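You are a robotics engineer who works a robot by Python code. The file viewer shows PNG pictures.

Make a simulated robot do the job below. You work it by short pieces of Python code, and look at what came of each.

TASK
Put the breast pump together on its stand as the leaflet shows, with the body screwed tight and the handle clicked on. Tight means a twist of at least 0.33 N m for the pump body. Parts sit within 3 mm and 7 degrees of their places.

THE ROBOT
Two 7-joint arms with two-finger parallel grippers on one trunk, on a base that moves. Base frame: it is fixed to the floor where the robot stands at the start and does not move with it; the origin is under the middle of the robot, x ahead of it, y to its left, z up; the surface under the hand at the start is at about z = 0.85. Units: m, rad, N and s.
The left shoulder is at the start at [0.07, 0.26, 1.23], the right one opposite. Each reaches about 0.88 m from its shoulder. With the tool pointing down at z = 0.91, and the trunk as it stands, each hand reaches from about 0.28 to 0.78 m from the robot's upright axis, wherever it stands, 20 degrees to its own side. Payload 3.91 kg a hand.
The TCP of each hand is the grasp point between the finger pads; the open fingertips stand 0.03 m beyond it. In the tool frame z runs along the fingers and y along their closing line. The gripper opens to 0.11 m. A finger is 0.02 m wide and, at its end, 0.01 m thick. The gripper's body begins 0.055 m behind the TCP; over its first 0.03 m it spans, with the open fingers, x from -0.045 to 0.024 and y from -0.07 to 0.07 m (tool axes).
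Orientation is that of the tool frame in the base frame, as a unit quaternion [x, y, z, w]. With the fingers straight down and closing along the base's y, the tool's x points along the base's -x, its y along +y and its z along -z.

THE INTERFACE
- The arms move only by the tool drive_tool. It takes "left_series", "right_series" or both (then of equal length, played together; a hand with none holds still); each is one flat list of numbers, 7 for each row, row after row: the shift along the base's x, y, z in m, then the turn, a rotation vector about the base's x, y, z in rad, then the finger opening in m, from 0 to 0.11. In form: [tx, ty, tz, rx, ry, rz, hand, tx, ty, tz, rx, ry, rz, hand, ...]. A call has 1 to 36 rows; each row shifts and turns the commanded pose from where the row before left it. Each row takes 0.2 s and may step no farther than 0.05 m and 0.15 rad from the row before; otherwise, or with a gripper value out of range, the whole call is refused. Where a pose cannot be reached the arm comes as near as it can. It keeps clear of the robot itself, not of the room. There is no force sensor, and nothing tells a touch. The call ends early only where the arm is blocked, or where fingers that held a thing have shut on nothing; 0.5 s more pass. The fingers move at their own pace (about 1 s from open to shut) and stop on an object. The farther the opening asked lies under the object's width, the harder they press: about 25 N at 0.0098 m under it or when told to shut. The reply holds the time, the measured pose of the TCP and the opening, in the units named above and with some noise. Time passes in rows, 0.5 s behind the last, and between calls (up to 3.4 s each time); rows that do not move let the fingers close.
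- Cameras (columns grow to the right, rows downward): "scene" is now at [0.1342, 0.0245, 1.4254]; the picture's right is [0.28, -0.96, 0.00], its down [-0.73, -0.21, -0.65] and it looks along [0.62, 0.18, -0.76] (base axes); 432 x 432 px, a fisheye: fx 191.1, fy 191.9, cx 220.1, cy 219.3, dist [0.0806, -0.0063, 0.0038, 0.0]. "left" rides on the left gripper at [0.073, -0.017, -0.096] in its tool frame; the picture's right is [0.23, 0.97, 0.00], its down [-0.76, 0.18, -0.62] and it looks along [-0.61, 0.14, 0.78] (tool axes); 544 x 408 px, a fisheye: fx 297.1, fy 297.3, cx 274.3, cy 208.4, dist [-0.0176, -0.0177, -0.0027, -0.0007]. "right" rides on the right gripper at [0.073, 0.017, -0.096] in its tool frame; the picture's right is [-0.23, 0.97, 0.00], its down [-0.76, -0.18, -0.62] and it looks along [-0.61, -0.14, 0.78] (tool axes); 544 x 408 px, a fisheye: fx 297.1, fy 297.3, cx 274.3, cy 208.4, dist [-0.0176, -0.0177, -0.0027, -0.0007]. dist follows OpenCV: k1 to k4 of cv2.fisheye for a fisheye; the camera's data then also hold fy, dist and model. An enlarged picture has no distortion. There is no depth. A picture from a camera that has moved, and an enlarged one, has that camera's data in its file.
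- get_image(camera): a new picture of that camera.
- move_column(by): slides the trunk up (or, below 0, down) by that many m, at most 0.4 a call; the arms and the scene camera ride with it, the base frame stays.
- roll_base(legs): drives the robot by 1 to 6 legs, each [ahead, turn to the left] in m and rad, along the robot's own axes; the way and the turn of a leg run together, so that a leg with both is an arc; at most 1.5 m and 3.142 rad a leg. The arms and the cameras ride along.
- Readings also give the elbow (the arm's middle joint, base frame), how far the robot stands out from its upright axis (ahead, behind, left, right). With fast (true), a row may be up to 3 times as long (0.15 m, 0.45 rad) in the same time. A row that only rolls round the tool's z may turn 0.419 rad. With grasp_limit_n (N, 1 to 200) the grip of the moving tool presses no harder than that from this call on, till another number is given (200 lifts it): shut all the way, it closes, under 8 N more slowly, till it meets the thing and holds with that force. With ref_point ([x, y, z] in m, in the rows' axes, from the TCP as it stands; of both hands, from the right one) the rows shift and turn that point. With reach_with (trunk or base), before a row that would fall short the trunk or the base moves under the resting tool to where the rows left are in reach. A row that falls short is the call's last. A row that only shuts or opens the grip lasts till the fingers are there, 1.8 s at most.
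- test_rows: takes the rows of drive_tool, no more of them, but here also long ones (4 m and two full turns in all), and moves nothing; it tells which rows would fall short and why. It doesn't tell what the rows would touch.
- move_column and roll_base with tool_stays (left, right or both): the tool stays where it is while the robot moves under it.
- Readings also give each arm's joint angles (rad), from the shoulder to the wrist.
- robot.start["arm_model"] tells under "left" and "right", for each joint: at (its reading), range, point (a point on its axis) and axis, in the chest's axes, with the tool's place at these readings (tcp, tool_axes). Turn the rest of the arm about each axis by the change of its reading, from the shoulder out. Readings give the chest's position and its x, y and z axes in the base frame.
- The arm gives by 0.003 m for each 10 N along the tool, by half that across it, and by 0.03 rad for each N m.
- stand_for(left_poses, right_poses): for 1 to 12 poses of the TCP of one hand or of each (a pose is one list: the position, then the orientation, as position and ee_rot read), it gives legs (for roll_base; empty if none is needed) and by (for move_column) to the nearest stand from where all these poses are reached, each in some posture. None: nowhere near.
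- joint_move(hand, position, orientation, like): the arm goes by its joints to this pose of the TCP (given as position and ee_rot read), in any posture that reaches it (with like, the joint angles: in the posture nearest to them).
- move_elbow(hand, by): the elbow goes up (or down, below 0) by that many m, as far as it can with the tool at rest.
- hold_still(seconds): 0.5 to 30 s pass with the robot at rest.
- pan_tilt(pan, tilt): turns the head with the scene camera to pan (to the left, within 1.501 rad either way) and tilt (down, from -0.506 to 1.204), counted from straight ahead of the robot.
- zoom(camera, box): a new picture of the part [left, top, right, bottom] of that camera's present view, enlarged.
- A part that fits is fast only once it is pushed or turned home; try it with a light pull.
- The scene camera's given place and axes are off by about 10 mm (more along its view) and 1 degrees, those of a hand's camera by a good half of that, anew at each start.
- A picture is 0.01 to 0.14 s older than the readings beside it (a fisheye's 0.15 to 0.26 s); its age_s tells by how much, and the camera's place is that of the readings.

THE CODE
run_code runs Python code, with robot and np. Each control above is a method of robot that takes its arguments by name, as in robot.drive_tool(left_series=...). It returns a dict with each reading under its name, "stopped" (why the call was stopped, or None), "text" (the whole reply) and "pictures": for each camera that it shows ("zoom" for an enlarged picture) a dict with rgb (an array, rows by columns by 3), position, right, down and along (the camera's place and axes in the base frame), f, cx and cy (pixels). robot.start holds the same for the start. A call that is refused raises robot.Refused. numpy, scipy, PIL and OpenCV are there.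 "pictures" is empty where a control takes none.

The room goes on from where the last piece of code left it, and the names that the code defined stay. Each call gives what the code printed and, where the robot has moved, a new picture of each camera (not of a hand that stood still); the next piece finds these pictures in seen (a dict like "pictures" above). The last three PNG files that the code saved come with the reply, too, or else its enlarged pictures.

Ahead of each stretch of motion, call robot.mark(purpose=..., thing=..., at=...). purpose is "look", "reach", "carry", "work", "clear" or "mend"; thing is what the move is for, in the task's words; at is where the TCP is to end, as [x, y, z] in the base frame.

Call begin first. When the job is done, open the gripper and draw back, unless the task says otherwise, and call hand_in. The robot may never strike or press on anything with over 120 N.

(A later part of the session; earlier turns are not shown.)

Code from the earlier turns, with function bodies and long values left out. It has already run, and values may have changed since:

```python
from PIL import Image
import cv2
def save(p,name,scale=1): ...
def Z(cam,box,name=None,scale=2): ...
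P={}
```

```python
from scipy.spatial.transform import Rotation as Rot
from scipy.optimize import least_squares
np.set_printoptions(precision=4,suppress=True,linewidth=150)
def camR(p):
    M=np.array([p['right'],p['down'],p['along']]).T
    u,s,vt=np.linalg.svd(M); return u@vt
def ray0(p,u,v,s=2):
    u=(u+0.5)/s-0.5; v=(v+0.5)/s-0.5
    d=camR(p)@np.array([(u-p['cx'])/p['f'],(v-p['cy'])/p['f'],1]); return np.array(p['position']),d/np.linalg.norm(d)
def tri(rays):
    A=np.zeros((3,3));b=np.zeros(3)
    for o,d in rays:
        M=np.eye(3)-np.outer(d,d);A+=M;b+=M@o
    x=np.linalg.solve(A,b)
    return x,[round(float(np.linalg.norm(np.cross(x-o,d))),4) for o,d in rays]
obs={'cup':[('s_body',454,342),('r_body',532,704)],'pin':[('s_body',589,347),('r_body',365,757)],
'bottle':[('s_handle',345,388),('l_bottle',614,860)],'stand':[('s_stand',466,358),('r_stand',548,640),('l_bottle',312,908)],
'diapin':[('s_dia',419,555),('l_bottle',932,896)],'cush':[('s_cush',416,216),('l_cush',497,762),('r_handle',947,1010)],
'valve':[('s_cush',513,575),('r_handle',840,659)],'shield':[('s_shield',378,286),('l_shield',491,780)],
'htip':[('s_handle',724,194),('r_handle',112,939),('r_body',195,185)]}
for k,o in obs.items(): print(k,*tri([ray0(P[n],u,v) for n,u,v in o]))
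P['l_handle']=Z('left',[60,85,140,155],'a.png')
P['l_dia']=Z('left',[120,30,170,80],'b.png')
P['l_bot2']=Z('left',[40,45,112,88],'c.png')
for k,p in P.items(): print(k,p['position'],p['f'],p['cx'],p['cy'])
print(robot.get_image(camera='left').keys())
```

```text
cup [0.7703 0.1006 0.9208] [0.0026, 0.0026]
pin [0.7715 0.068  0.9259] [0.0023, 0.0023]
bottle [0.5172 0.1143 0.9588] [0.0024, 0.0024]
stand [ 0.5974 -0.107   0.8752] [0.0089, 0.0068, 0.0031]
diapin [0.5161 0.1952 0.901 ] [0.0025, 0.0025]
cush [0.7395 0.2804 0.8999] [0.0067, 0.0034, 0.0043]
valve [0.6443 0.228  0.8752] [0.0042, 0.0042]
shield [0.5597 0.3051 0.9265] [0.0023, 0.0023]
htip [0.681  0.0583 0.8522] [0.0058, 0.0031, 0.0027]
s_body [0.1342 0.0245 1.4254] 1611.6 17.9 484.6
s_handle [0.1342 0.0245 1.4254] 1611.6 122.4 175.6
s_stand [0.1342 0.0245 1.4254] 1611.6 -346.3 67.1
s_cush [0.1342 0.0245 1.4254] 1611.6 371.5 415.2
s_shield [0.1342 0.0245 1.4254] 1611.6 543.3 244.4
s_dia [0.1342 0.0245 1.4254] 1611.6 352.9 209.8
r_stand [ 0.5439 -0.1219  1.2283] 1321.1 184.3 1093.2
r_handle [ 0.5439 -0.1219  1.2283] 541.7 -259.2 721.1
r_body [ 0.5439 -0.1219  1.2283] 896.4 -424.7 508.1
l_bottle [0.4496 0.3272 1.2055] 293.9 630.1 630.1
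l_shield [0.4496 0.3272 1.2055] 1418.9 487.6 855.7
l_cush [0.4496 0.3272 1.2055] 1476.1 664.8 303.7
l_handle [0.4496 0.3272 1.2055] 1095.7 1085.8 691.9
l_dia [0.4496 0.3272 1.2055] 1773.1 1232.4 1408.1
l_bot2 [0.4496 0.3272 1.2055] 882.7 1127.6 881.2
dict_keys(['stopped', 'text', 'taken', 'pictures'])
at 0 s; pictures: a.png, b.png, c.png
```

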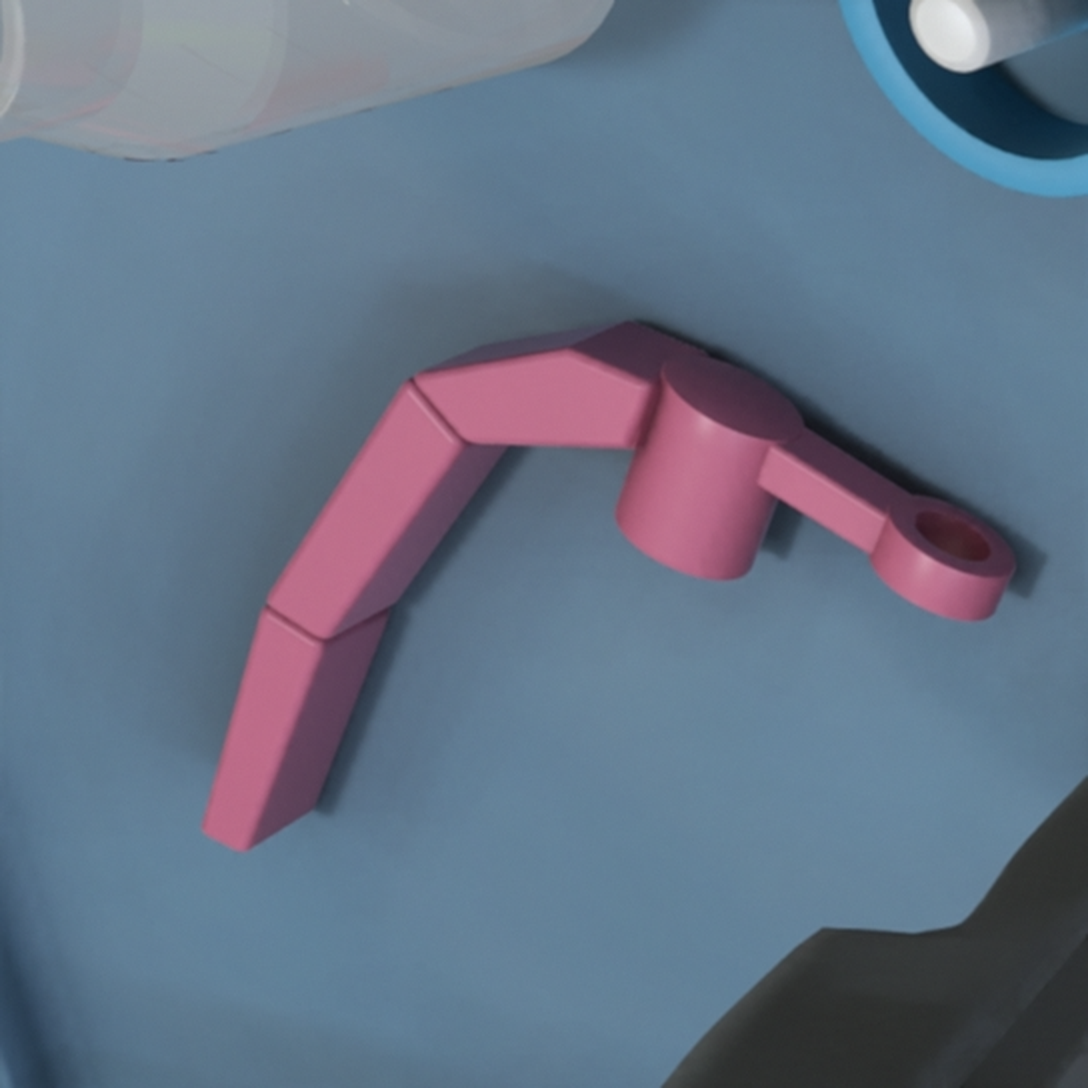

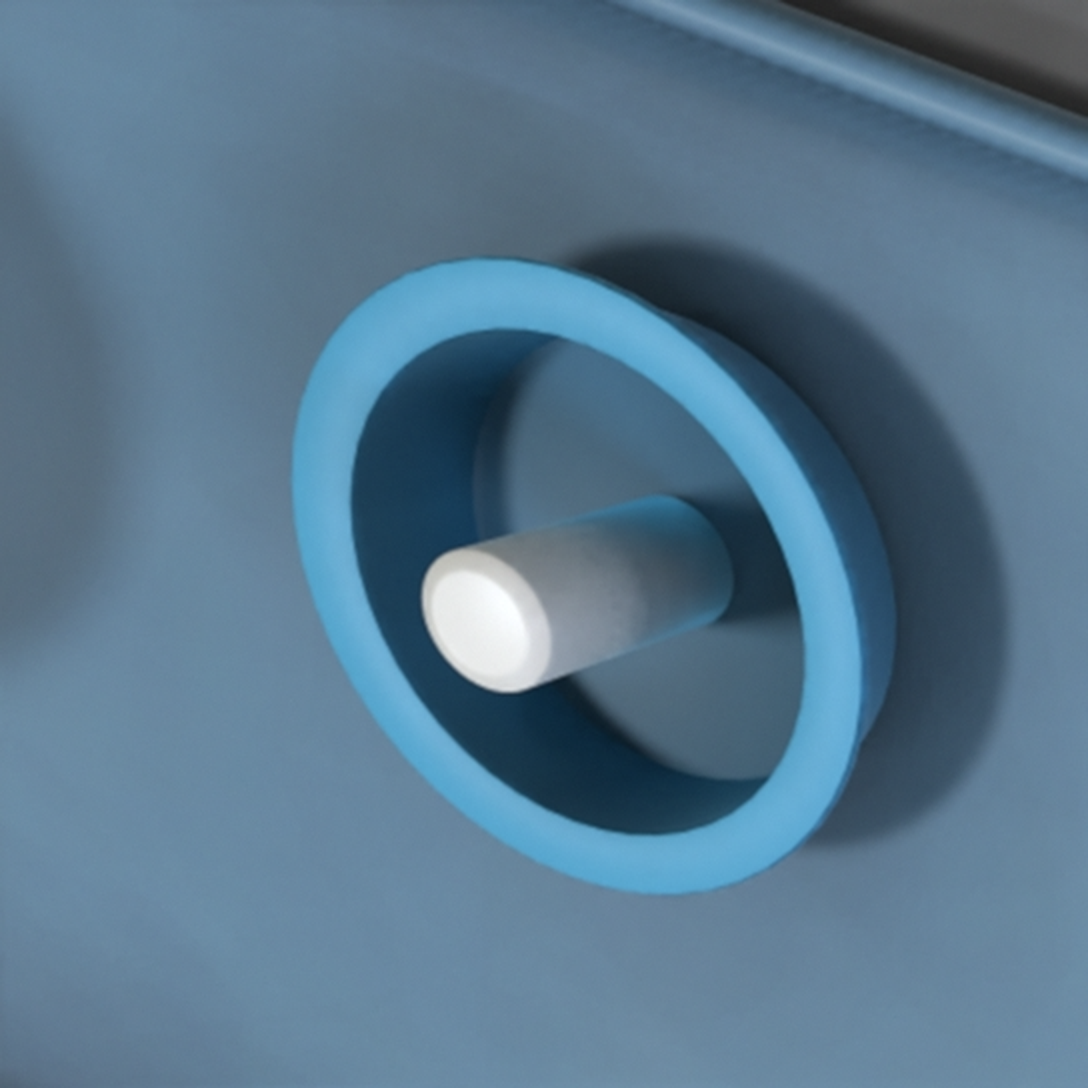

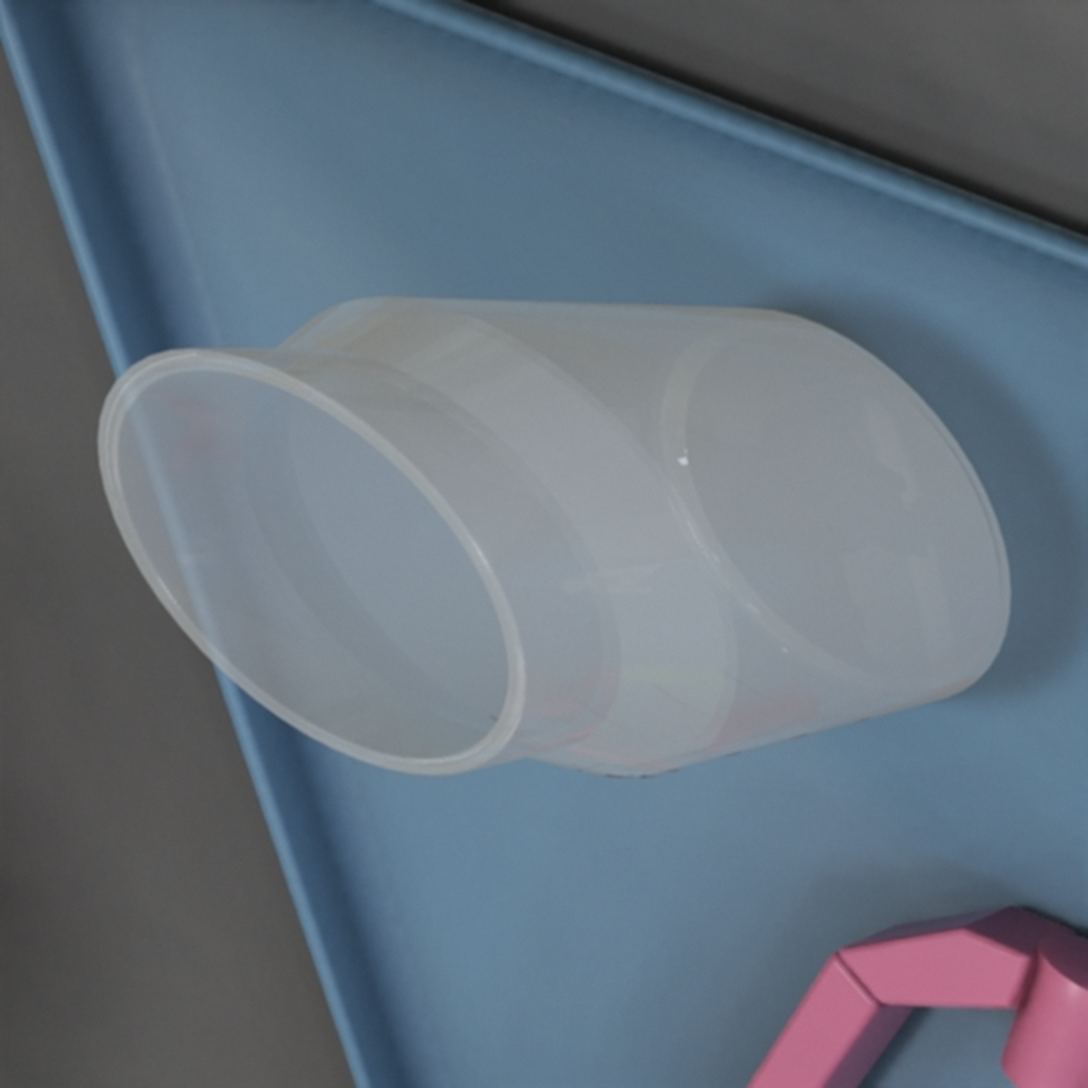

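```python
from scipy.ndimage import map_coordinates, gaussian_filter
CAL={c:np.zeros(6) for c in ('scene','left','right')}
for k,p in P.items(): p['cam']={'s':'scene','l':'left','r':'right'}[k[0]]
def pose(p,cal=None):
    c=(cal or CAL)[p['cam']]
    if '_R' not in p: p['_R']=camR(p)
    R=p['_R']; return np.array(p['position'])+R@c[:3], R@Rot.from_rotvec(c[3:]).as_matrix()
def rays(p,uv,cal=None):
    uv=(np.atleast_2d(np.array(uv,float))+0.5)/2-0.5
    o,R=pose(p,cal); d=np.c_[(uv[:,0]-p['cx'])/p['f'],(uv[:,1]-p['cy'])/p['f'],np.ones(len(uv))]@R.T
    return o,d/np.linalg.norm(d,axis=1)[:,None]
def proj(p,X,cal=None):
    o,R=pose(p,cal); c=(np.atleast_2d(X)-o)@R
    uv=np.c_[c[:,0]/c[:,2]*p['f']+p['cx'],c[:,1]/c[:,2]*p['f']+p['cy']]
    return (uv+0.5)*2-0.5
def onplane(p,uv,x0,n=(0,0,1)):
    if np.isscalar(x0): x0=[0,0,x0]
    o,d=rays(p,uv); n=np.array(n,float); t=((np.array(x0)-o)@n)/(d@n); return o+d*t[:,None]
def T(*obs):
    rr=[]
    for n,u,v in obs:
        o,d=rays(P[n],[u,v]); rr.append((o,d[0]))
    return tri(rr)
def unit(v): v=np.array(v,float); return v/np.linalg.norm(v)
def basis(n):
    n=unit(n); a=np.array([1.,0,0]) if abs(n[0])<0.9 else np.array([0,1.,0]); a=unit(a-n*(a@n)); return a,np.cross(n,a)
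def circ(c,r,n=(0,0,1),N=72):
    a,b=basis(n); t=np.arange(N)*2*np.pi/N
    return np.array(c)+r*(np.outer(np.cos(t),a)+np.outer(np.sin(t),b))
def cres(p,uv,c,r,n=(0,0,1),cal=None):
    # signed pixel (2x) distance of points from the projected circle
    n=unit(n); c=np.array(c)
    def g(uv):
        o,d=rays(p,uv,cal); t=((c-o)@n)/(d@n); return np.linalg.norm(o+d*t[:,None]-c,axis=1)-r
    uv=np.array(uv,float); e=g(uv); gx=(g(uv+[.2,0])-e)/.2; gy=(g(uv+[0,.2])-e)/.2
    return e/np.hypot(gx,gy)
def edge_search(p,uv,nr,w,pol=0):
    if '_f' not in p: p['_f']=gaussian_filter(p['rgb'].astype(float),(0.7,0.7,0))
    im=p['_f']; s=np.arange(-w-1,w+1.01,0.5); out=[];st=[]
    for q,m in zip(uv,nr):
        tg=np.array([-m[1],m[0]]); pr=0
        if min(q)<6 or max(q)>im.shape[0]*2-6: continue
        for k in(-1.5,0,1.5):
            xy=(q+np.outer(s,m)+k*tg+0.5)/2-0.5
            pr=pr+np.array([map_coordinates(im[...,ch],[xy[:,1],xy[:,0]],order=1,mode='nearest') for ch in range(3)]).T/3
        d=pr[4:]-pr[:-4]; gm=np.linalg.norm(d,axis=1); ss=s[2:-2]
        if pol: gm=gm*(np.sign(d.sum(1))==pol)
        i=np.argmax(gm)
        if i==0 or i==len(gm)-1 or gm[i]<4: continue
        lo=max(0,i-3);hi=min(len(gm),i+4); ww=np.clip(gm[lo:hi]-0.7*gm[i],0,None)
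        out.append(q+m*(ww@ss[lo:hi])/ww.sum()); st.append(gm[i])
    return np.array(out),np.array(st)
def fitc(p,uv,x0,n=(0,0,1)):
    X=onplane(p,uv,x0,n); a,b=basis(n); m=X.mean(0); xy=np.c_[(X-m)@a,(X-m)@b]
    s=np.linalg.lstsq(np.c_[2*xy,np.ones(len(xy))],(xy**2).sum(1),rcond=None)[0]
    r=np.sqrt(s[2]+s[0]**2+s[1]**2)
    f=least_squares(lambda x:cres(p,uv,m+a*x[0]+b*x[1],x[2],n),[s[0],s[1],r],loss='cauchy' if len(uv)>12 else 'linear',f_scale=1.0,x_scale=1e-3)
    return m+a*f.x[0]+b*f.x[1],f.x[2],f.fun
OBS={}
def ring(name,feat,pts,x0,n=(0,0,1),w=5,pol=0,keep=None,r=None,quiet=False):
    p=P[name]
    if pts is None: c=np.array(x0)
    else: c,r,_=fitc(p,pts,x0,n)
    for ww in (w,max(3,w*0.6),3):
        uv=proj(p,circ(c,r,n)); t=np.roll(uv,-1,0)-np.roll(uv,1,0); nr=np.c_[t[:,1],-t[:,0]]; nr/=np.linalg.norm(nr,axis=1)[:,None]
        if ((uv-uv.mean(0))*nr).sum()<0: nr=-nr
        if keep is not None:
            m=np.array([keep(*q) for q in uv]); uv=uv[m]; nr=nr[m]
        e,st=edge_search(p,uv,nr,ww,pol)
        c,r,res=fitc(p,e,c,n)
    ok=np.abs(res)<max(1.5,2.5*np.median(np.abs(res))); OBS[(name,feat)]=e[ok]
    if not quiet: print(name,feat,'c',c,'r %.4f n %d rms %.2f'%(r,ok.sum(),res[ok].std()))
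    return c,r
def overlay(name,extra=(),crop=True,size=540):
    p=P[name]; im=cv2.resize(p['rgb'],None,fx=2,fy=2,interpolation=cv2.INTER_CUBIC).copy(); al=[]
    for (n,f),e in OBS.items():
        if n==name:
            al.append(e)
            for q in e: cv2.circle(im,(int(round(q[0])),int(round(q[1]))),1,(255,255,0),-1)
    for X in extra:
        uv=proj(p,X); al.append(uv); cv2.polylines(im,[np.round(uv*16).astype(np.int32)],True,(255,0,0),1,cv2.LINE_AA,4)
    if crop and al:
        a=np.vstack(al); m=(a.min(0)+a.max(0))/2; h=max(a.max(0)-a.min(0))/2+30
        im=np.array(Image.fromarray(im).crop((int(m[0]-h),int(m[1]-h),int(m[0]+h),int(m[1]+h))))
    return cv2.resize(im,(size,size),interpolation=cv2.INTER_AREA if im.shape[0]>size else cv2.INTER_CUBIC)
def sheet(ims,fn,cols=3):
    while len(ims)%cols: ims=ims+[ims[0]*0]
    Image.fromarray(np.vstack([np.hstack(ims[i:i+cols]) for i in range(0,len(ims),cols)])).save(fn)
ring('s_body','cup_in',[(371,340),(537,345),(452,292),(456,394)],0.925,pol=1,w=4)
ring('r_body','cup_in',[(413,745),(651,655),(580,609),(480,797)],0.925,pol=1)
ring('s_handle','bot_top',[(236,385),(454,390),(345,304),(345,473)],0.96,w=4,pol=-1)
ring('l_bot2','bot_top',[(98,440),(190,350),(526,680),(430,775)],0.96,pol=-1)
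ring('s_handle','bot_bot',[(212,705),(265,760),(330,776),(400,757),(445,705)],0.853,keep=lambda u,v:v>700,pol=-1)
ring('l_bot2','bot_bot',[(790,314),(900,380),(1010,590),(975,680)],0.853,keep=lambda u,v:u>790+(v-314)*0.5,pol=-1)
ring('r_handle','bot_bot',[(440,8),(340,105),(295,250),(350,337)],0.853,keep=lambda u,v:u<440-(v)*0.28)
ring('s_stand','st_base',[(234,390),(300,288),(634,470),(470,590)],0.853,keep=lambda u,v:v>290+(u-330)*0.4 and v<400+(u-234)*0.3)
ring('r_stand','st_base',[(186,600),(888,570),(555,183),(525,995)],0.853)
ring('s_stand','st_top',[(324,335),(425,247),(607,385),(500,471)],0.878,w=3,pol=-1)
ring('r_stand','st_top',[(292,650),(803,630),(555,347),(540,932)],0.878,pol=-1)
ring('l_bottle','st_top',[(226,860),(250,839),(398,950),(370,978)],0.878,w=3,pol=-1)
ring('s_dia','dia_out',[(322,608),(523,605),(425,528),(420,688)],0.872)
ring('l_dia','dia_out',[(293,480),(490,257),(861,680),(670,894)],0.872)
ring('s_dia','dia_in',[(342,608),(503,605),(450,546),(420,671)],0.872)
ring('l_dia','dia_in',[(352,490),(510,329),(804,660),(650,834)],0.872)
ring('s_cush','valve',[(428,606),(602,606),(515,545),(515,670)],0.87)
ring('r_handle','valve',[(706,705),(865,556),(903,598),(745,750)],0.87)
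ring('s_cush','valve_hole',[(489,575),(537,575),(513,559),(513,592)],0.88,w=3)
ring('r_handle','valve_hole',[(813,672),(867,645),(853,632),(826,686)],0.88,w=3)
ring('s_cush','cu_rim',[(288,362),(568,355),(420,456),(500,278)],0.855)
ring('l_cush','cu_rim',[(314,515),(818,575),(530,341),(610,740)],0.855)
ring('r_handle','cu_rim',[(653,1030),(890,838),(940,890),(715,1079)],0.855)
ring('s_cush','cu_hole',[(391,217),(441,216),(416,200),(416,233)],0.90,w=3)
ring('l_cush','cu_hole',[(450,758),(545,768),(493,727),(502,798)],0.90,w=4,pol=1)
ring('r_handle','cu_hole',[(919,1020),(976,999),(960,987),(934,1034)],0.90,w=3,pol=1)
ring('s_shield','sh_rim',[(262,480),(578,455),(405,591),(480,351)],0.855)
ring('l_shield','sh_rim',[(254,540),(865,605),(535,257),(585,888)],0.855)
ring('s_shield','sh_hole',[(338,288),(418,283),(378,256),(378,313)],0.92,w=3,pol=1)
ring('l_shield','sh_hole',[(408,775),(575,788),(485,697),(497,863)],0.92,w=4,pol=1)
names=sorted(set(n for n,f in OBS))
sheet([overlay(n,size=400) for n in names],'a.png',4)
```

```text
s_body cup_in c [0.7686 0.1016 0.925 ] r 0.0202 n 59 rms 0.56
r_body cup_in c [0.7654 0.0948 0.925 ] r 0.0207 n 65 rms 0.36
s_handle bot_top c [0.5138 0.1149 0.96  ] r 0.0205 n 68 rms 0.62
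l_bot2 bot_top c [0.5205 0.1133 0.96  ] r 0.0204 n 72 rms 0.36
s_handle bot_bot c [0.522 0.118 0.853] r 0.0258 n 30 rms 0.29
l_bot2 bot_bot c [0.523  0.1057 0.853 ] r 0.0263 n 28 rms 0.11
r_handle bot_bot c [0.5222 0.1034 0.853 ] r 0.0262 n 29 rms 0.17
s_stand st_base c [ 0.5936 -0.0966  0.853 ] r 0.0425 n 19 rms 0.57
r_stand st_base c [ 0.5992 -0.1144  0.853 ] r 0.0432 n 72 rms 0.44
s_stand st_top c [ 0.5931 -0.0968  0.878 ] r 0.0292 n 70 rms 0.72
r_stand st_top c [ 0.5993 -0.1143  0.878 ] r 0.0296 n 72 rms 0.29
l_bottle st_top c [ 0.5992 -0.1078  0.878 ] r 0.0299 n 71 rms 0.64
s_dia dia_out c [0.5216 0.2004 0.872 ] r 0.0215 n 72 rms 0.49
l_dia dia_out c [0.5212 0.1886 0.872 ] r 0.0216 n 72 rms 0.30
s_dia dia_in c [0.5216 0.2004 0.872 ] r 0.0172 n 67 rms 0.37
l_dia dia_in c [0.5212 0.1886 0.872 ] r 0.0173 n 72 rms 0.27
s_cush valve c [0.6441 0.2297 0.87  ] r 0.0209 n 72 rms 0.59
r_handle valve c [0.6399 0.2177 0.87  ] r 0.0209 n 72 rms 0.18
s_cush valve_hole c [0.6443 0.2297 0.88  ] r 0.0056 n 72 rms 0.21
r_handle valve_hole c [0.64  0.218 0.88 ] r 0.0056 n 72 rms 0.24
s_cush cu_rim c [0.7389 0.2872 0.855 ] r 0.0372 n 64 rms 0.85
l_cush cu_rim c [0.7378 0.2775 0.855 ] r 0.0371 n 68 rms 0.27
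r_handle cu_rim c [0.7368 0.2704 0.855 ] r 0.0369 n 61 rms 0.24
s_cush cu_hole c [0.7415 0.2878 0.9   ] r 0.0062 n 72 rms 0.37
l_cush cu_hole c [0.7404 0.277  0.9   ] r 0.0064 n 72 rms 0.21
r_handle cu_hole c [0.7383 0.2737 0.9   ] r 0.0063 n 72 rms 0.41
s_shield sh_rim c [0.5675 0.3134 0.855 ] r 0.0366 n 58 rms 1.15
l_shield sh_rim c [0.566 0.303 0.855] r 0.0367 n 63 rms 1.11
s_shield sh_hole c [0.5633 0.3099 0.92  ] r 0.0084 n 72 rms 0.32
l_shield sh_hole c [0.5647 0.3032 0.92  ] r 0.0086 n 72 rms 0.23
at 0 s; pictures: a.png
```

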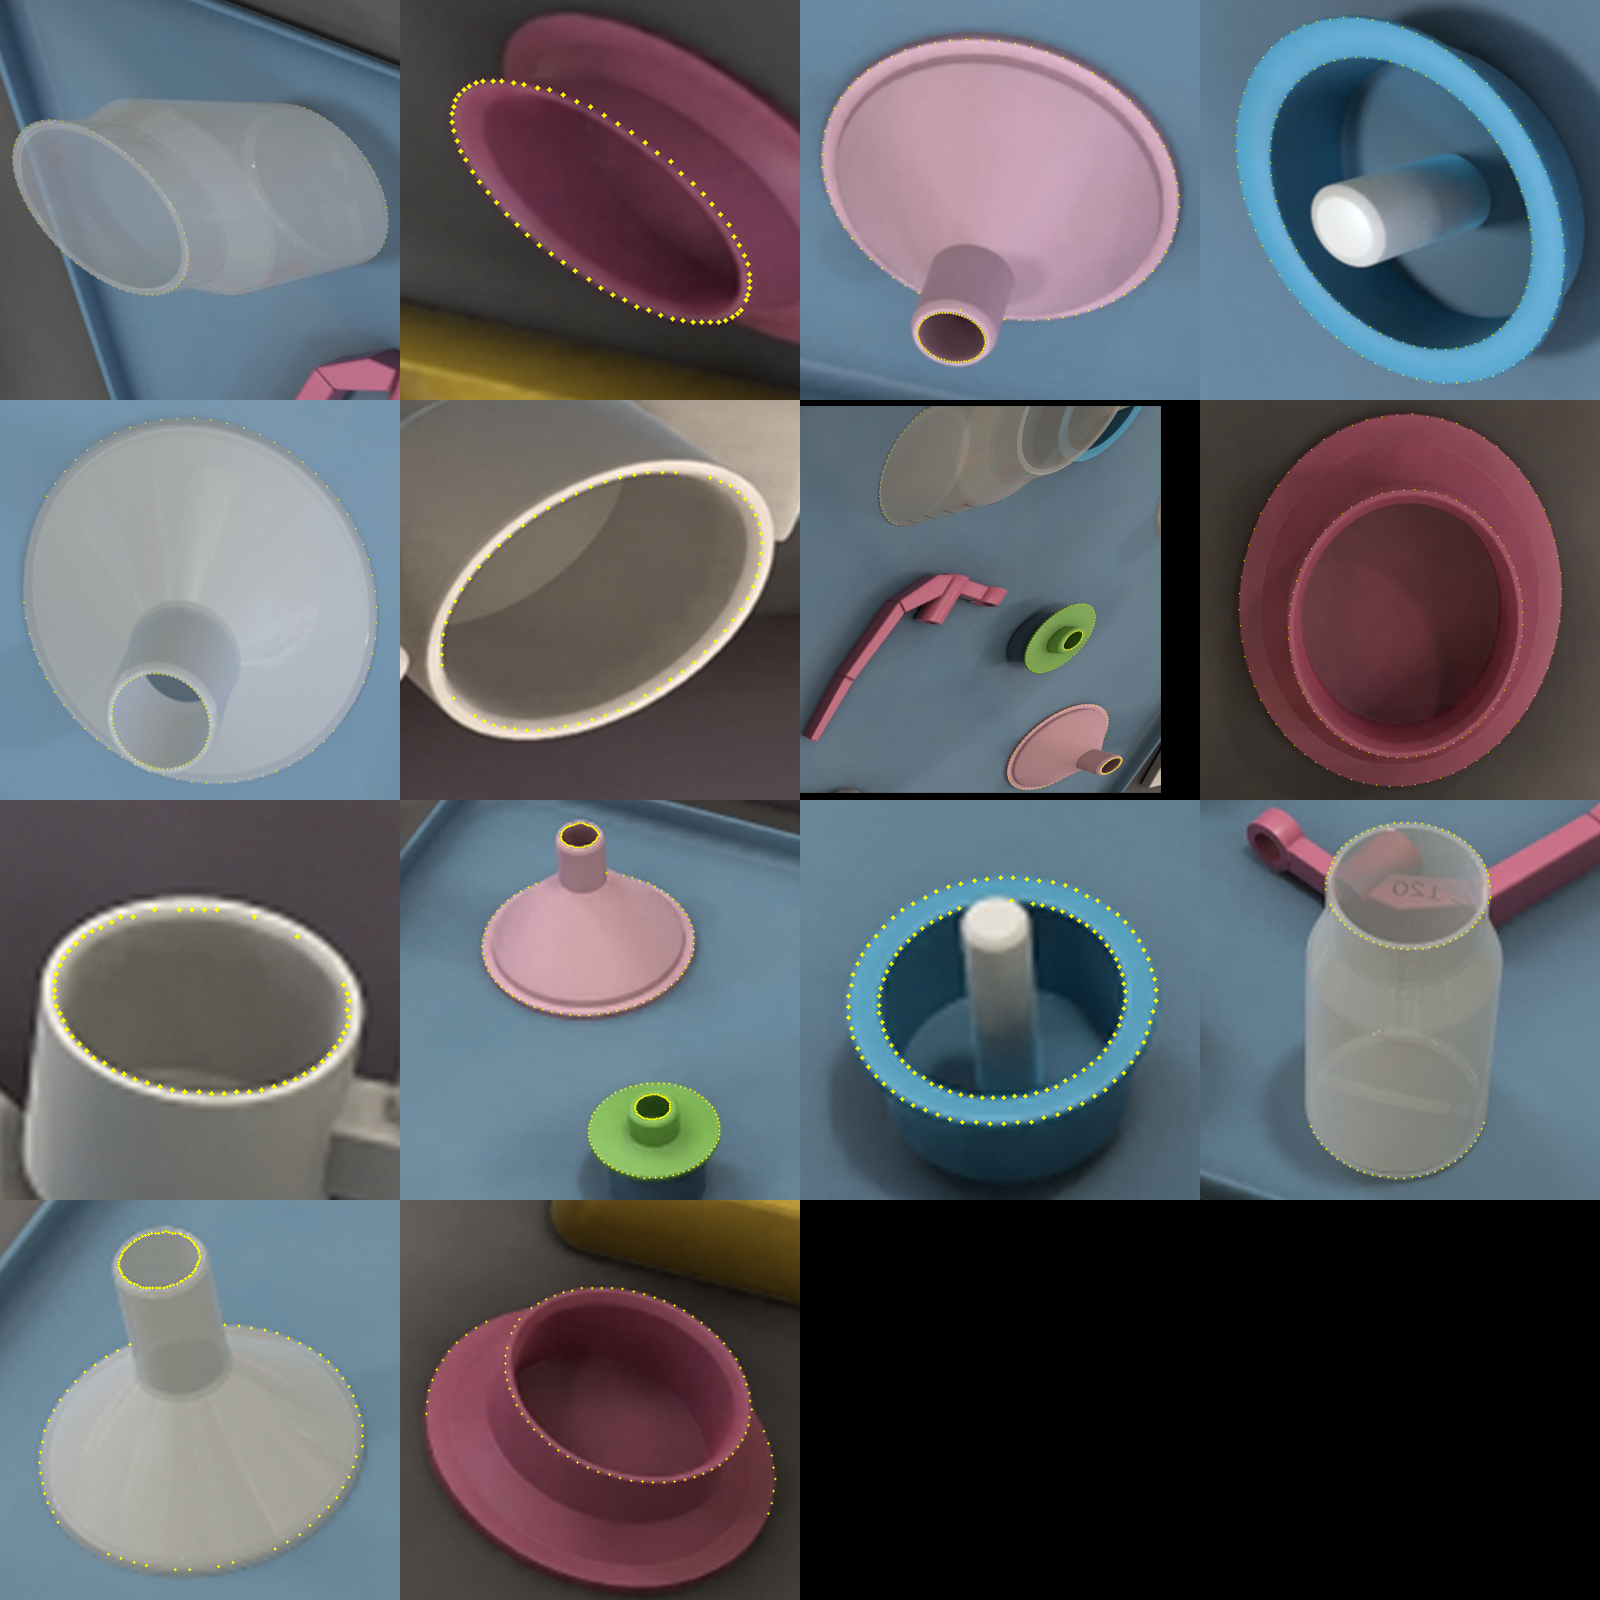

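```python
AX={'body':[0.767,0.097],'bot':[0.52,0.108],'st':[0.598,-0.11],'dia':[0.521,0.19],'val':[0.642,0.222],'cu':[0.738,0.278],'sh':[0.566,0.305]}
FE={'cup_in':['body',0.925,0.0205],'bot_top':['bot',0.96,0.0205],'bot_bot':['bot',0.853,0.026],'st_base':['st',0.853,0.043],'st_top':['st',0.878,0.0295],
'dia_out':['dia',0.872,0.0215],'dia_in':['dia',0.872,0.017],'valve':['val',0.87,0.021],'valve_hole':['val',0.88,0.0056],'cu_rim':['cu',0.855,0.037],'cu_hole':['cu',0.9,0.0063],'sh_rim':['sh',0.855,0.0367],'sh_hole':['sh',0.92,0.0085]}
PTS={}; POBS={}
def BA(verbose=True,skip=(),extra=None):
    ks=[k for k in OBS if k[1] in FE and k not in skip]
    fe=sorted(set(k[1] for k in ks)); ax=sorted(set(FE[f][0] for f in fe)); cams=list(CAL); pts=list(POBS)
    x0=np.concatenate([CAL[c] for c in cams]+[AX[a] for a in ax]+[FE[f][1:] for f in fe]+[PTS[q] for q in pts])
    def un(x):
        i=0; cal={};A={};F={};Q={}
        for c in cams: cal[c]=x[i:i+6]; i+=6
        for a in ax: A[a]=x[i:i+2]; i+=2
        for f in fe: F[f]=x[i:i+2]; i+=2
        for q in pts: Q[q]=x[i:i+3]; i+=3
        return cal,A,F,Q
    def fun(x,det=False):
        cal,A,F,Q=un(x); out=[]
        for k in ks:
            e=OBS[k][::2]; a=A[FE[k[1]][0]]; z,r=F[k[1]]
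            res=cres(P[k[0]],e,[a[0],a[1],z],r,cal=cal)
            if det and res.std()>0.8: print(k,'%.2f %.2f'%(res.mean(),res.std()))
            out.append((res-0.7*res.mean())/1.5)
        for q in pts:
            for n,u,v in POBS[q]:
                res=proj(P[n],Q[q],cal)[0]-[u,v]; out.append(res/1.5)
                if det and abs(res).max()>2: print(q,n,res)
        for c in cams:
            s=[.006,.006,.010,.012,.012,.012] if c.startswith('scene') else [.003,.003,.005,.006,.006,.006]
            out.append(cal[c]/s)
        if extra: out.append(extra(cal,A,F,Q))
        return np.concatenate(out)
    f=least_squares(fun,x0,x_scale=1e-3,loss='soft_l1',f_scale=1.5,max_nfev=15)
    cal,A,F,Q=un(f.x); sd=un(np.sqrt(np.diag(np.linalg.pinv(f.jac.T@f.jac))))
    CAL.update(cal); AX.update(A); PTS.update(Q)
    for k in F: FE[k][1:]=list(F[k])
    if verbose:
        fun(f.x,True); print('cost',f.cost)
        for c in cams: print(c,cal[c],sd[0][c])
        for a in ax: print(a,A[a],sd[1][a],' '.join('%s z%.4f r%.4f'%(k,*F[k]) for k in fe if FE[k][0]==a))
        for q in pts: print(q,Q[q],sd[3][q])
POBS['pin']=[('s_body',589,345),('r_body',367,758)]; PTS['pin']=np.array([.77,.065,.926])
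POBS['diapin']=[('s_dia',419,555),('l_dia',482,623)]; PTS['diapin']=np.array([.52,.19,.9])
import time; t=time.time(); BA(); print(time.time()-t)

AM=robot.start['arm_model']
def FK(h,q,full=False):
    m=AM[h]; R=np.eye(3); t=np.zeros(3); pts=[];axs=[]
    for i in range(7):
        a=unit(m['axis'][i]); p=np.array(m['point'][i]); pts.append(R@p+t); axs.append(R@a)
        Ri=Rot.from_rotvec(a*(q[i]-m['at'][i])).as_matrix()
        t=R@(p-Ri@p)+t; R=R@Ri
    tp=R@np.array(m['tcp'])+t; tR=R@np.array(m['tool_axes']).T
    return (tp,tR,np.array(pts),np.array(axs)) if full else (tp,tR)
def IK(h,p,R,q0,chest,it=80,mid=0.0):
    rg=np.array(AM[h]['range']); p=np.array(p)-chest; q0=np.clip(q0,rg[:,0]+.02,rg[:,1]-.02)
    def f(q):
        tp,tR=FK(h,q); return np.r_[(tp-p)*100,Rot.from_matrix(tR@R.T).as_rotvec()*20,(q-q0)*0.05,mid*((q-rg.mean(1))/(rg[:,1]-rg[:,0])*2)**3]
    s=least_squares(f,q0,bounds=(rg[:,0]+.01,rg[:,1]-.01),max_nfev=it)
    return s.x,np.linalg.norm(s.fun[:6])/100,FK(h,s.x,True)[2][3]+chest
def TR(z,x):
    z=unit(z); x=np.array(x,float); x=unit(x-z*(x@z)); return np.array([x,np.cross(z,x),z]).T
print(FK('left',np.zeros(7),True)); print(FK('right',np.zeros(7),True))
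```

```text
('s_body', 'cup_in') -1.08 1.88
('r_body', 'cup_in') -1.16 1.14
('s_handle', 'bot_top') -0.05 2.64
('l_bot2', 'bot_bot') -0.20 1.06
('r_handle', 'bot_bot') 1.07 1.30
('s_stand', 'st_base') -0.48 0.98
('s_stand', 'st_top') -0.07 1.33
('l_bottle', 'st_top') 0.71 0.97
('s_cush', 'cu_rim') 0.27 0.91
('s_shield', 'sh_rim') -0.45 1.16
('l_shield', 'sh_rim') 0.07 1.52
('s_shield', 'sh_hole') -0.87 0.81
pin s_body [-28.5461  12.6618]
pin r_body [-14.6407   4.1864]
diapin s_dia [-20.9043 -12.6836]
diapin l_dia [18.0745 -1.3177]
cost 255.5061833287097
scene [ 0.0054 -0.0038 -0.0049 -0.0068  0.005  -0.0086] [0.0028 0.0027 0.005  0.0012 0.0027 0.0031]
left [ 0.0012 -0.0004  0.0011 -0.0028 -0.0002  0.0015] [0.003  0.0022 0.0035 0.0009 0.0026 0.0031]
right [ 0.0037 -0.001   0.0005  0.001   0.0017  0.0053] [0.0037 0.0024 0.0036 0.0015 0.0027 0.0032]
body [0.7592 0.0917] [0.0041 0.0028] cup_in z0.9352 r0.0203
bot [0.523  0.1086] [0.0028 0.0025] bot_bot z0.8538 r0.0260 bot_top z0.9517 r0.0210
cu [0.7399 0.2785] [0.0041 0.003 ] cu_hole z0.9008 r0.0064 cu_rim z0.8531 r0.0372
dia [0.5215 0.1909] [0.0028 0.0025] dia_in z0.8727 r0.0172 dia_out z0.8727 r0.0215
sh [0.5671 0.3044] [0.003  0.0029] sh_hole z0.9148 r0.0087 sh_rim z0.8537 r0.0367
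st [ 0.6001 -0.109 ] [0.0032 0.0038] st_base z0.8491 r0.0435 st_top z0.8750 r0.0297
val [0.6402 0.2191] [0.0033 0.0026] valve z0.8745 r0.0206 valve_hole z0.8846 r0.0056
pin [0.7691 0.0667 0.928 ] [0.0143 0.0125 0.0185]
diapin [0.52   0.1943 0.8954] [0.0032 0.0045 0.0087]
2.9810125827789307
(array([ 0.0699,  0.2599, -0.8779]), array([[-1.    , -0.0001,  0.0001],
       [-0.0001,  1.    ,  0.0001],
       [-0.0001,  0.0001, -1.    ]]), array([[ 0.0697,  0.1876,  0.0001],
       [ 0.0697,  0.26  ,  0.0001],
       [ 0.0697,  0.26  , -0.1134],
       [ 0.1008,  0.26  , -0.3783],
       [ 0.0698,  0.26  , -0.6105],
       [ 0.0699,  0.26  , -0.6879],
       [ 0.0698,  0.2599, -0.7429]]), array([[ 0.    , -1.    , -0.0001],
       [ 1.    , -0.    ,  0.0002],
       [-0.0002, -0.0001,  1.    ],
       [-0.0001, -1.    , -0.0001],
       [ 1.    ,  0.    ,  0.0002],
       [ 0.    , -1.    , -0.0002],
       [-0.0001, -0.0001,  1.    ]]))
(array([ 0.0699, -0.2601, -0.878 ]), array([[-1.    ,  0.0001,  0.0001],
       [ 0.0001,  1.    ,  0.0001],
       [-0.0001,  0.0001, -1.    ]]), array([[ 0.0697, -0.1879,  0.0001],
       [ 0.0697, -0.2603,  0.0001],
       [ 0.0697, -0.2602, -0.1135],
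       [ 0.1008, -0.2602, -0.3784],
       [ 0.0699, -0.2601, -0.6104],
       [ 0.0699, -0.2602, -0.688 ],
       [ 0.0699, -0.2602, -0.743 ]]), array([[ 0.    , -1.    , -0.0001],
       [-1.    ,  0.    , -0.0003],
       [ 0.0003,  0.0001, -1.    ],
       [-0.    , -1.    , -0.0001],
       [-1.    ,  0.0001, -0.0002],
       [-0.    , -1.    , -0.0001],
       [ 0.0001,  0.0001, -1.    ]]))
at 0 s; pictures: none, as the robot has not moved
```

```python
for i in range(4): BA(False)
BA()
```

```text
('s_shield', 'sh_rim') -0.44 1.07
('l_shield', 'sh_rim') -0.04 1.29
cost 46.91514164694307
scene [ 0.0055 -0.0051 -0.0074 -0.0093  0.0073 -0.01  ] [0.0026 0.0025 0.0045 0.0011 0.0027 0.0031]
left [ 0.0004 -0.0007  0.0005 -0.0014 -0.0025  0.0003] [0.0029 0.0022 0.0035 0.0008 0.0026 0.0032]
right [ 0.0006 -0.0007  0.0006  0.0012  0.0046  0.0048] [0.0028 0.0023 0.0036 0.0014 0.0027 0.0032]
body [0.7583 0.09  ] [0.0039 0.0024] cup_in z0.9357 r0.0200
bot [0.5225 0.1064] [0.0028 0.0021] bot_bot z0.8538 r0.0262 bot_top z0.9518 r0.0211
cu [0.7389 0.2767] [0.0039 0.0028] cu_hole z0.9015 r0.0064 cu_rim z0.8537 r0.0372
dia [0.5209 0.189 ] [0.0028 0.0022] dia_in z0.8732 r0.0172 dia_out z0.8731 r0.0215
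sh [0.5665 0.3026] [0.003  0.0028] sh_hole z0.9151 r0.0087 sh_rim z0.8538 r0.0368
st [ 0.5997 -0.1113] [0.0031 0.0029] st_base z0.8503 r0.0434 st_top z0.8757 r0.0297
val [0.6393 0.2171] [0.0033 0.0024] valve z0.8751 r0.0207 valve_hole z0.8853 r0.0056
pin [0.7566 0.0576 0.9437] [0.004  0.0024 0.0042]
diapin [0.521  0.1889 0.8907] [0.0028 0.0022 0.0046]
at 0 s; pictures: none, as the robot has not moved
```

```python
def zr(ax,obs,z0=0.88,r0=0.02):
    a=AX[ax] if isinstance(ax,str) else ax
    f=least_squares(lambda x:np.concatenate([cres(P[n],pts,[a[0],a[1],x[0]],x[1]) for n,pts in obs]),[z0,r0],x_scale=1e-3)
    return f.x,np.abs(f.fun).max().round(1)
print('collar bottom',zr('body',[('s_body',[(322,605),(360,648),(420,664),(480,647),(515,610)]),('r_body',[(175,555),(240,452),(340,405)])],0.853,0.025))
print('collar top',zr('body',[('s_body',[(326,565),(365,607),(425,620),(490,598)]),('r_body',[(210,590),(270,485),(380,433)])],0.87,0.025))
print('cup bottom',zr('body',[('s_body',[(357,440),(400,478),(445,486),(500,468)]),('r_body',[(345,620),(400,560),(490,533)])],0.91,0.022))
print('cup out',zr('body',[('r_body',[(402,745),(590,600),(663,660),(475,810)])],0.935,0.022))
print('bottle shoulder',zr('bot',[('l_bot2',[(480,325),(620,420),(737,650),(690,765)])],0.92,0.026))
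print('bottle neck',zr('bot',[('l_bot2',[(440,400),(560,510),(622,660)])],0.94,0.021))
print('stand floor',zr('st',[('s_stand',[(345,343),(410,325),(490,345),(553,400)]),('r_stand',[(750,620),(540,857),(400,790)])],0.853,0.026))
print('shield stem base',zr('sh',[('l_shield',[(445,625),(525,572),(628,680)]),('s_shield',[(358,405),(400,421),(445,395)])],0.885,0.011))
print('cush stem base',zr('cu',[('l_cush',[(472,660),(522,633),(584,685)]),('s_cush',[(390,278),(420,293),(450,277)])],0.885,0.008))
print('valve nub base',zr('val',[('s_cush',[(483,610),(515,627),(548,610)]),('r_handle',[(767,675),(790,635),(830,620)])],0.875,0.008))
print('dia bottom',zr('dia',[('s_dia',[(352,690),(425,725),(500,690)]),('l_dia',[(760,380),(895,620)])],0.853,0.019))
print('port side',T(('s_body',229,436),('r_body',716,523)))
az=np.radians(87); nn=[-np.sin(az),np.cos(az),0]; B0=np.r_[AX['body'],0.853]
print('port top/bot',onplane(P['s_body'],[(294,356),(229,436),(345,521)],B0,nn)-B0)
print('handle',onplane(P['l_handle'],[(205,828),(243,850),(268,606),(325,640),(412,380),(467,443),(572,348),(650,385),(630,447)],0.869))
print('htip',T(('s_handle',724,194),('r_handle',112,939),('r_body',195,185),('l_handle',224,840)), T(('r_handle',220,768),('l_handle',325,640),('s_handle',585,293)))
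def fish(p,uv,cam):
    K=np.array([[p['f'],0,p['cx']],[0,p['fy'],p['cy']],[0,0,1]]); n=cv2.fisheye.undistortPoints(np.array(uv,float).reshape(-1,1,2),K,np.array(p['dist'],float)).reshape(-1,2)
    p=dict(p);p['cam']=cam;o,R=pose(p); return o,np.c_[n,np.ones(len(n))]@R.T
def fplane(p,uv,z,cam):
    o,d=fish(p,uv,cam); return o+d*((z-o[2])/d[:,2])[:,None]
S0=robot.start['pictures']
print('nipple,cap,nipple2,teal,yellow corners',fplane(S0['right'],[(184,8),(173,85),(133,103),(175,165),(200,122),(318,98),(325,170)],0.865,'right'))
print('table edge',fplane(S0['scene'],[(160,232),(250,263),(330,293)],0.848,'scene'))
print('ledge',T(('s_body',261,38),('r_body',903,1028)), fplane(S0['right'],[(300,185)],0.848,'right'))
```

```text
collar bottom (array([0.8526, 0.0258]), np.float64(3.9))
collar top (array([0.868 , 0.0257]), np.float64(6.9))
cup bottom (array([0.9084, 0.0218]), np.float64(7.2))
cup out (array([0.936 , 0.0216]), np.float64(0.7))
bottle shoulder (array([0.9222, 0.0265]), np.float64(5.5))
bottle neck (array([0.934 , 0.0198]), np.float64(4.0))
stand floor (array([0.854 , 0.0255]), np.float64(8.2))
shield stem base (array([0.8807, 0.0106]), np.float64(2.2))
cush stem base (array([0.8827, 0.0079]), np.float64(2.1))
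valve nub base (array([0.8755, 0.0079]), np.float64(2.1))
dia bottom (array([0.8521, 0.0168]), np.float64(9.0))
port side (array([0.7498, 0.1416, 0.8997]), [0.0002, 0.0002])
port top/bot [[0.002  0.039  0.0674]
 [0.0028 0.054  0.0371]
 [0.0011 0.0215 0.0182]]
handle [[0.6714 0.0485 0.869 ]
 [0.6742 0.0533 0.869 ]
 [0.6293 0.0695 0.869 ]
 [0.633  0.0765 0.869 ]
 [0.589  0.0995 0.869 ]
 [0.5965 0.1051 0.869 ]
 [0.5791 0.1229 0.869 ]
 [0.5819 0.1327 0.869 ]
 [0.5917 0.1282 0.869 ]]
htip (array([0.6733, 0.0504, 0.8688]), [0.0005, 0.0001, 0.0004, 0.0002]) (array([0.6333, 0.0754, 0.8679]), [0.0006, 0.0005, 0.0003])
nipple,cap,nipple2,teal,yellow corners [[ 0.5082 -0.2198  0.865 ]
 [ 0.6    -0.2647  0.865 ]
 [ 0.6037 -0.3293  0.865 ]
 [ 0.7127 -0.3074  0.865 ]
 [ 0.6602 -0.2475  0.865 ]
 [ 0.6647 -0.0912  0.865 ]
 [ 0.7732 -0.0984  0.865 ]]
table edge [[ 0.4803  0.3553  0.848 ]
 [ 0.4523 -0.0022  0.848 ]
 [ 0.4072 -0.2943  0.848 ]]
ledge (array([0.8302, 0.1573, 0.9616]), [0.0003, 0.0003]) [[ 0.8023 -0.1392  0.848 ]]
at 0 s; pictures: none, as the robot has not moved
```

```python
def ZZ(name,cam,box,fn=None):
    p=Z(cam,[int(round(b)) for b in box],fn); p['cam']=cam; P[name]=p; return p
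ZZ('s_ledge','scene',[225,120,305,200],'a.png')
ZZ('r_ledge','right',[340,170,530,330],'b.png')
ZZ('s_grip','scene',[290,95,380,185],'c.png')
```

```text
at 0 s; pictures: a.png, b.png, c.png
```

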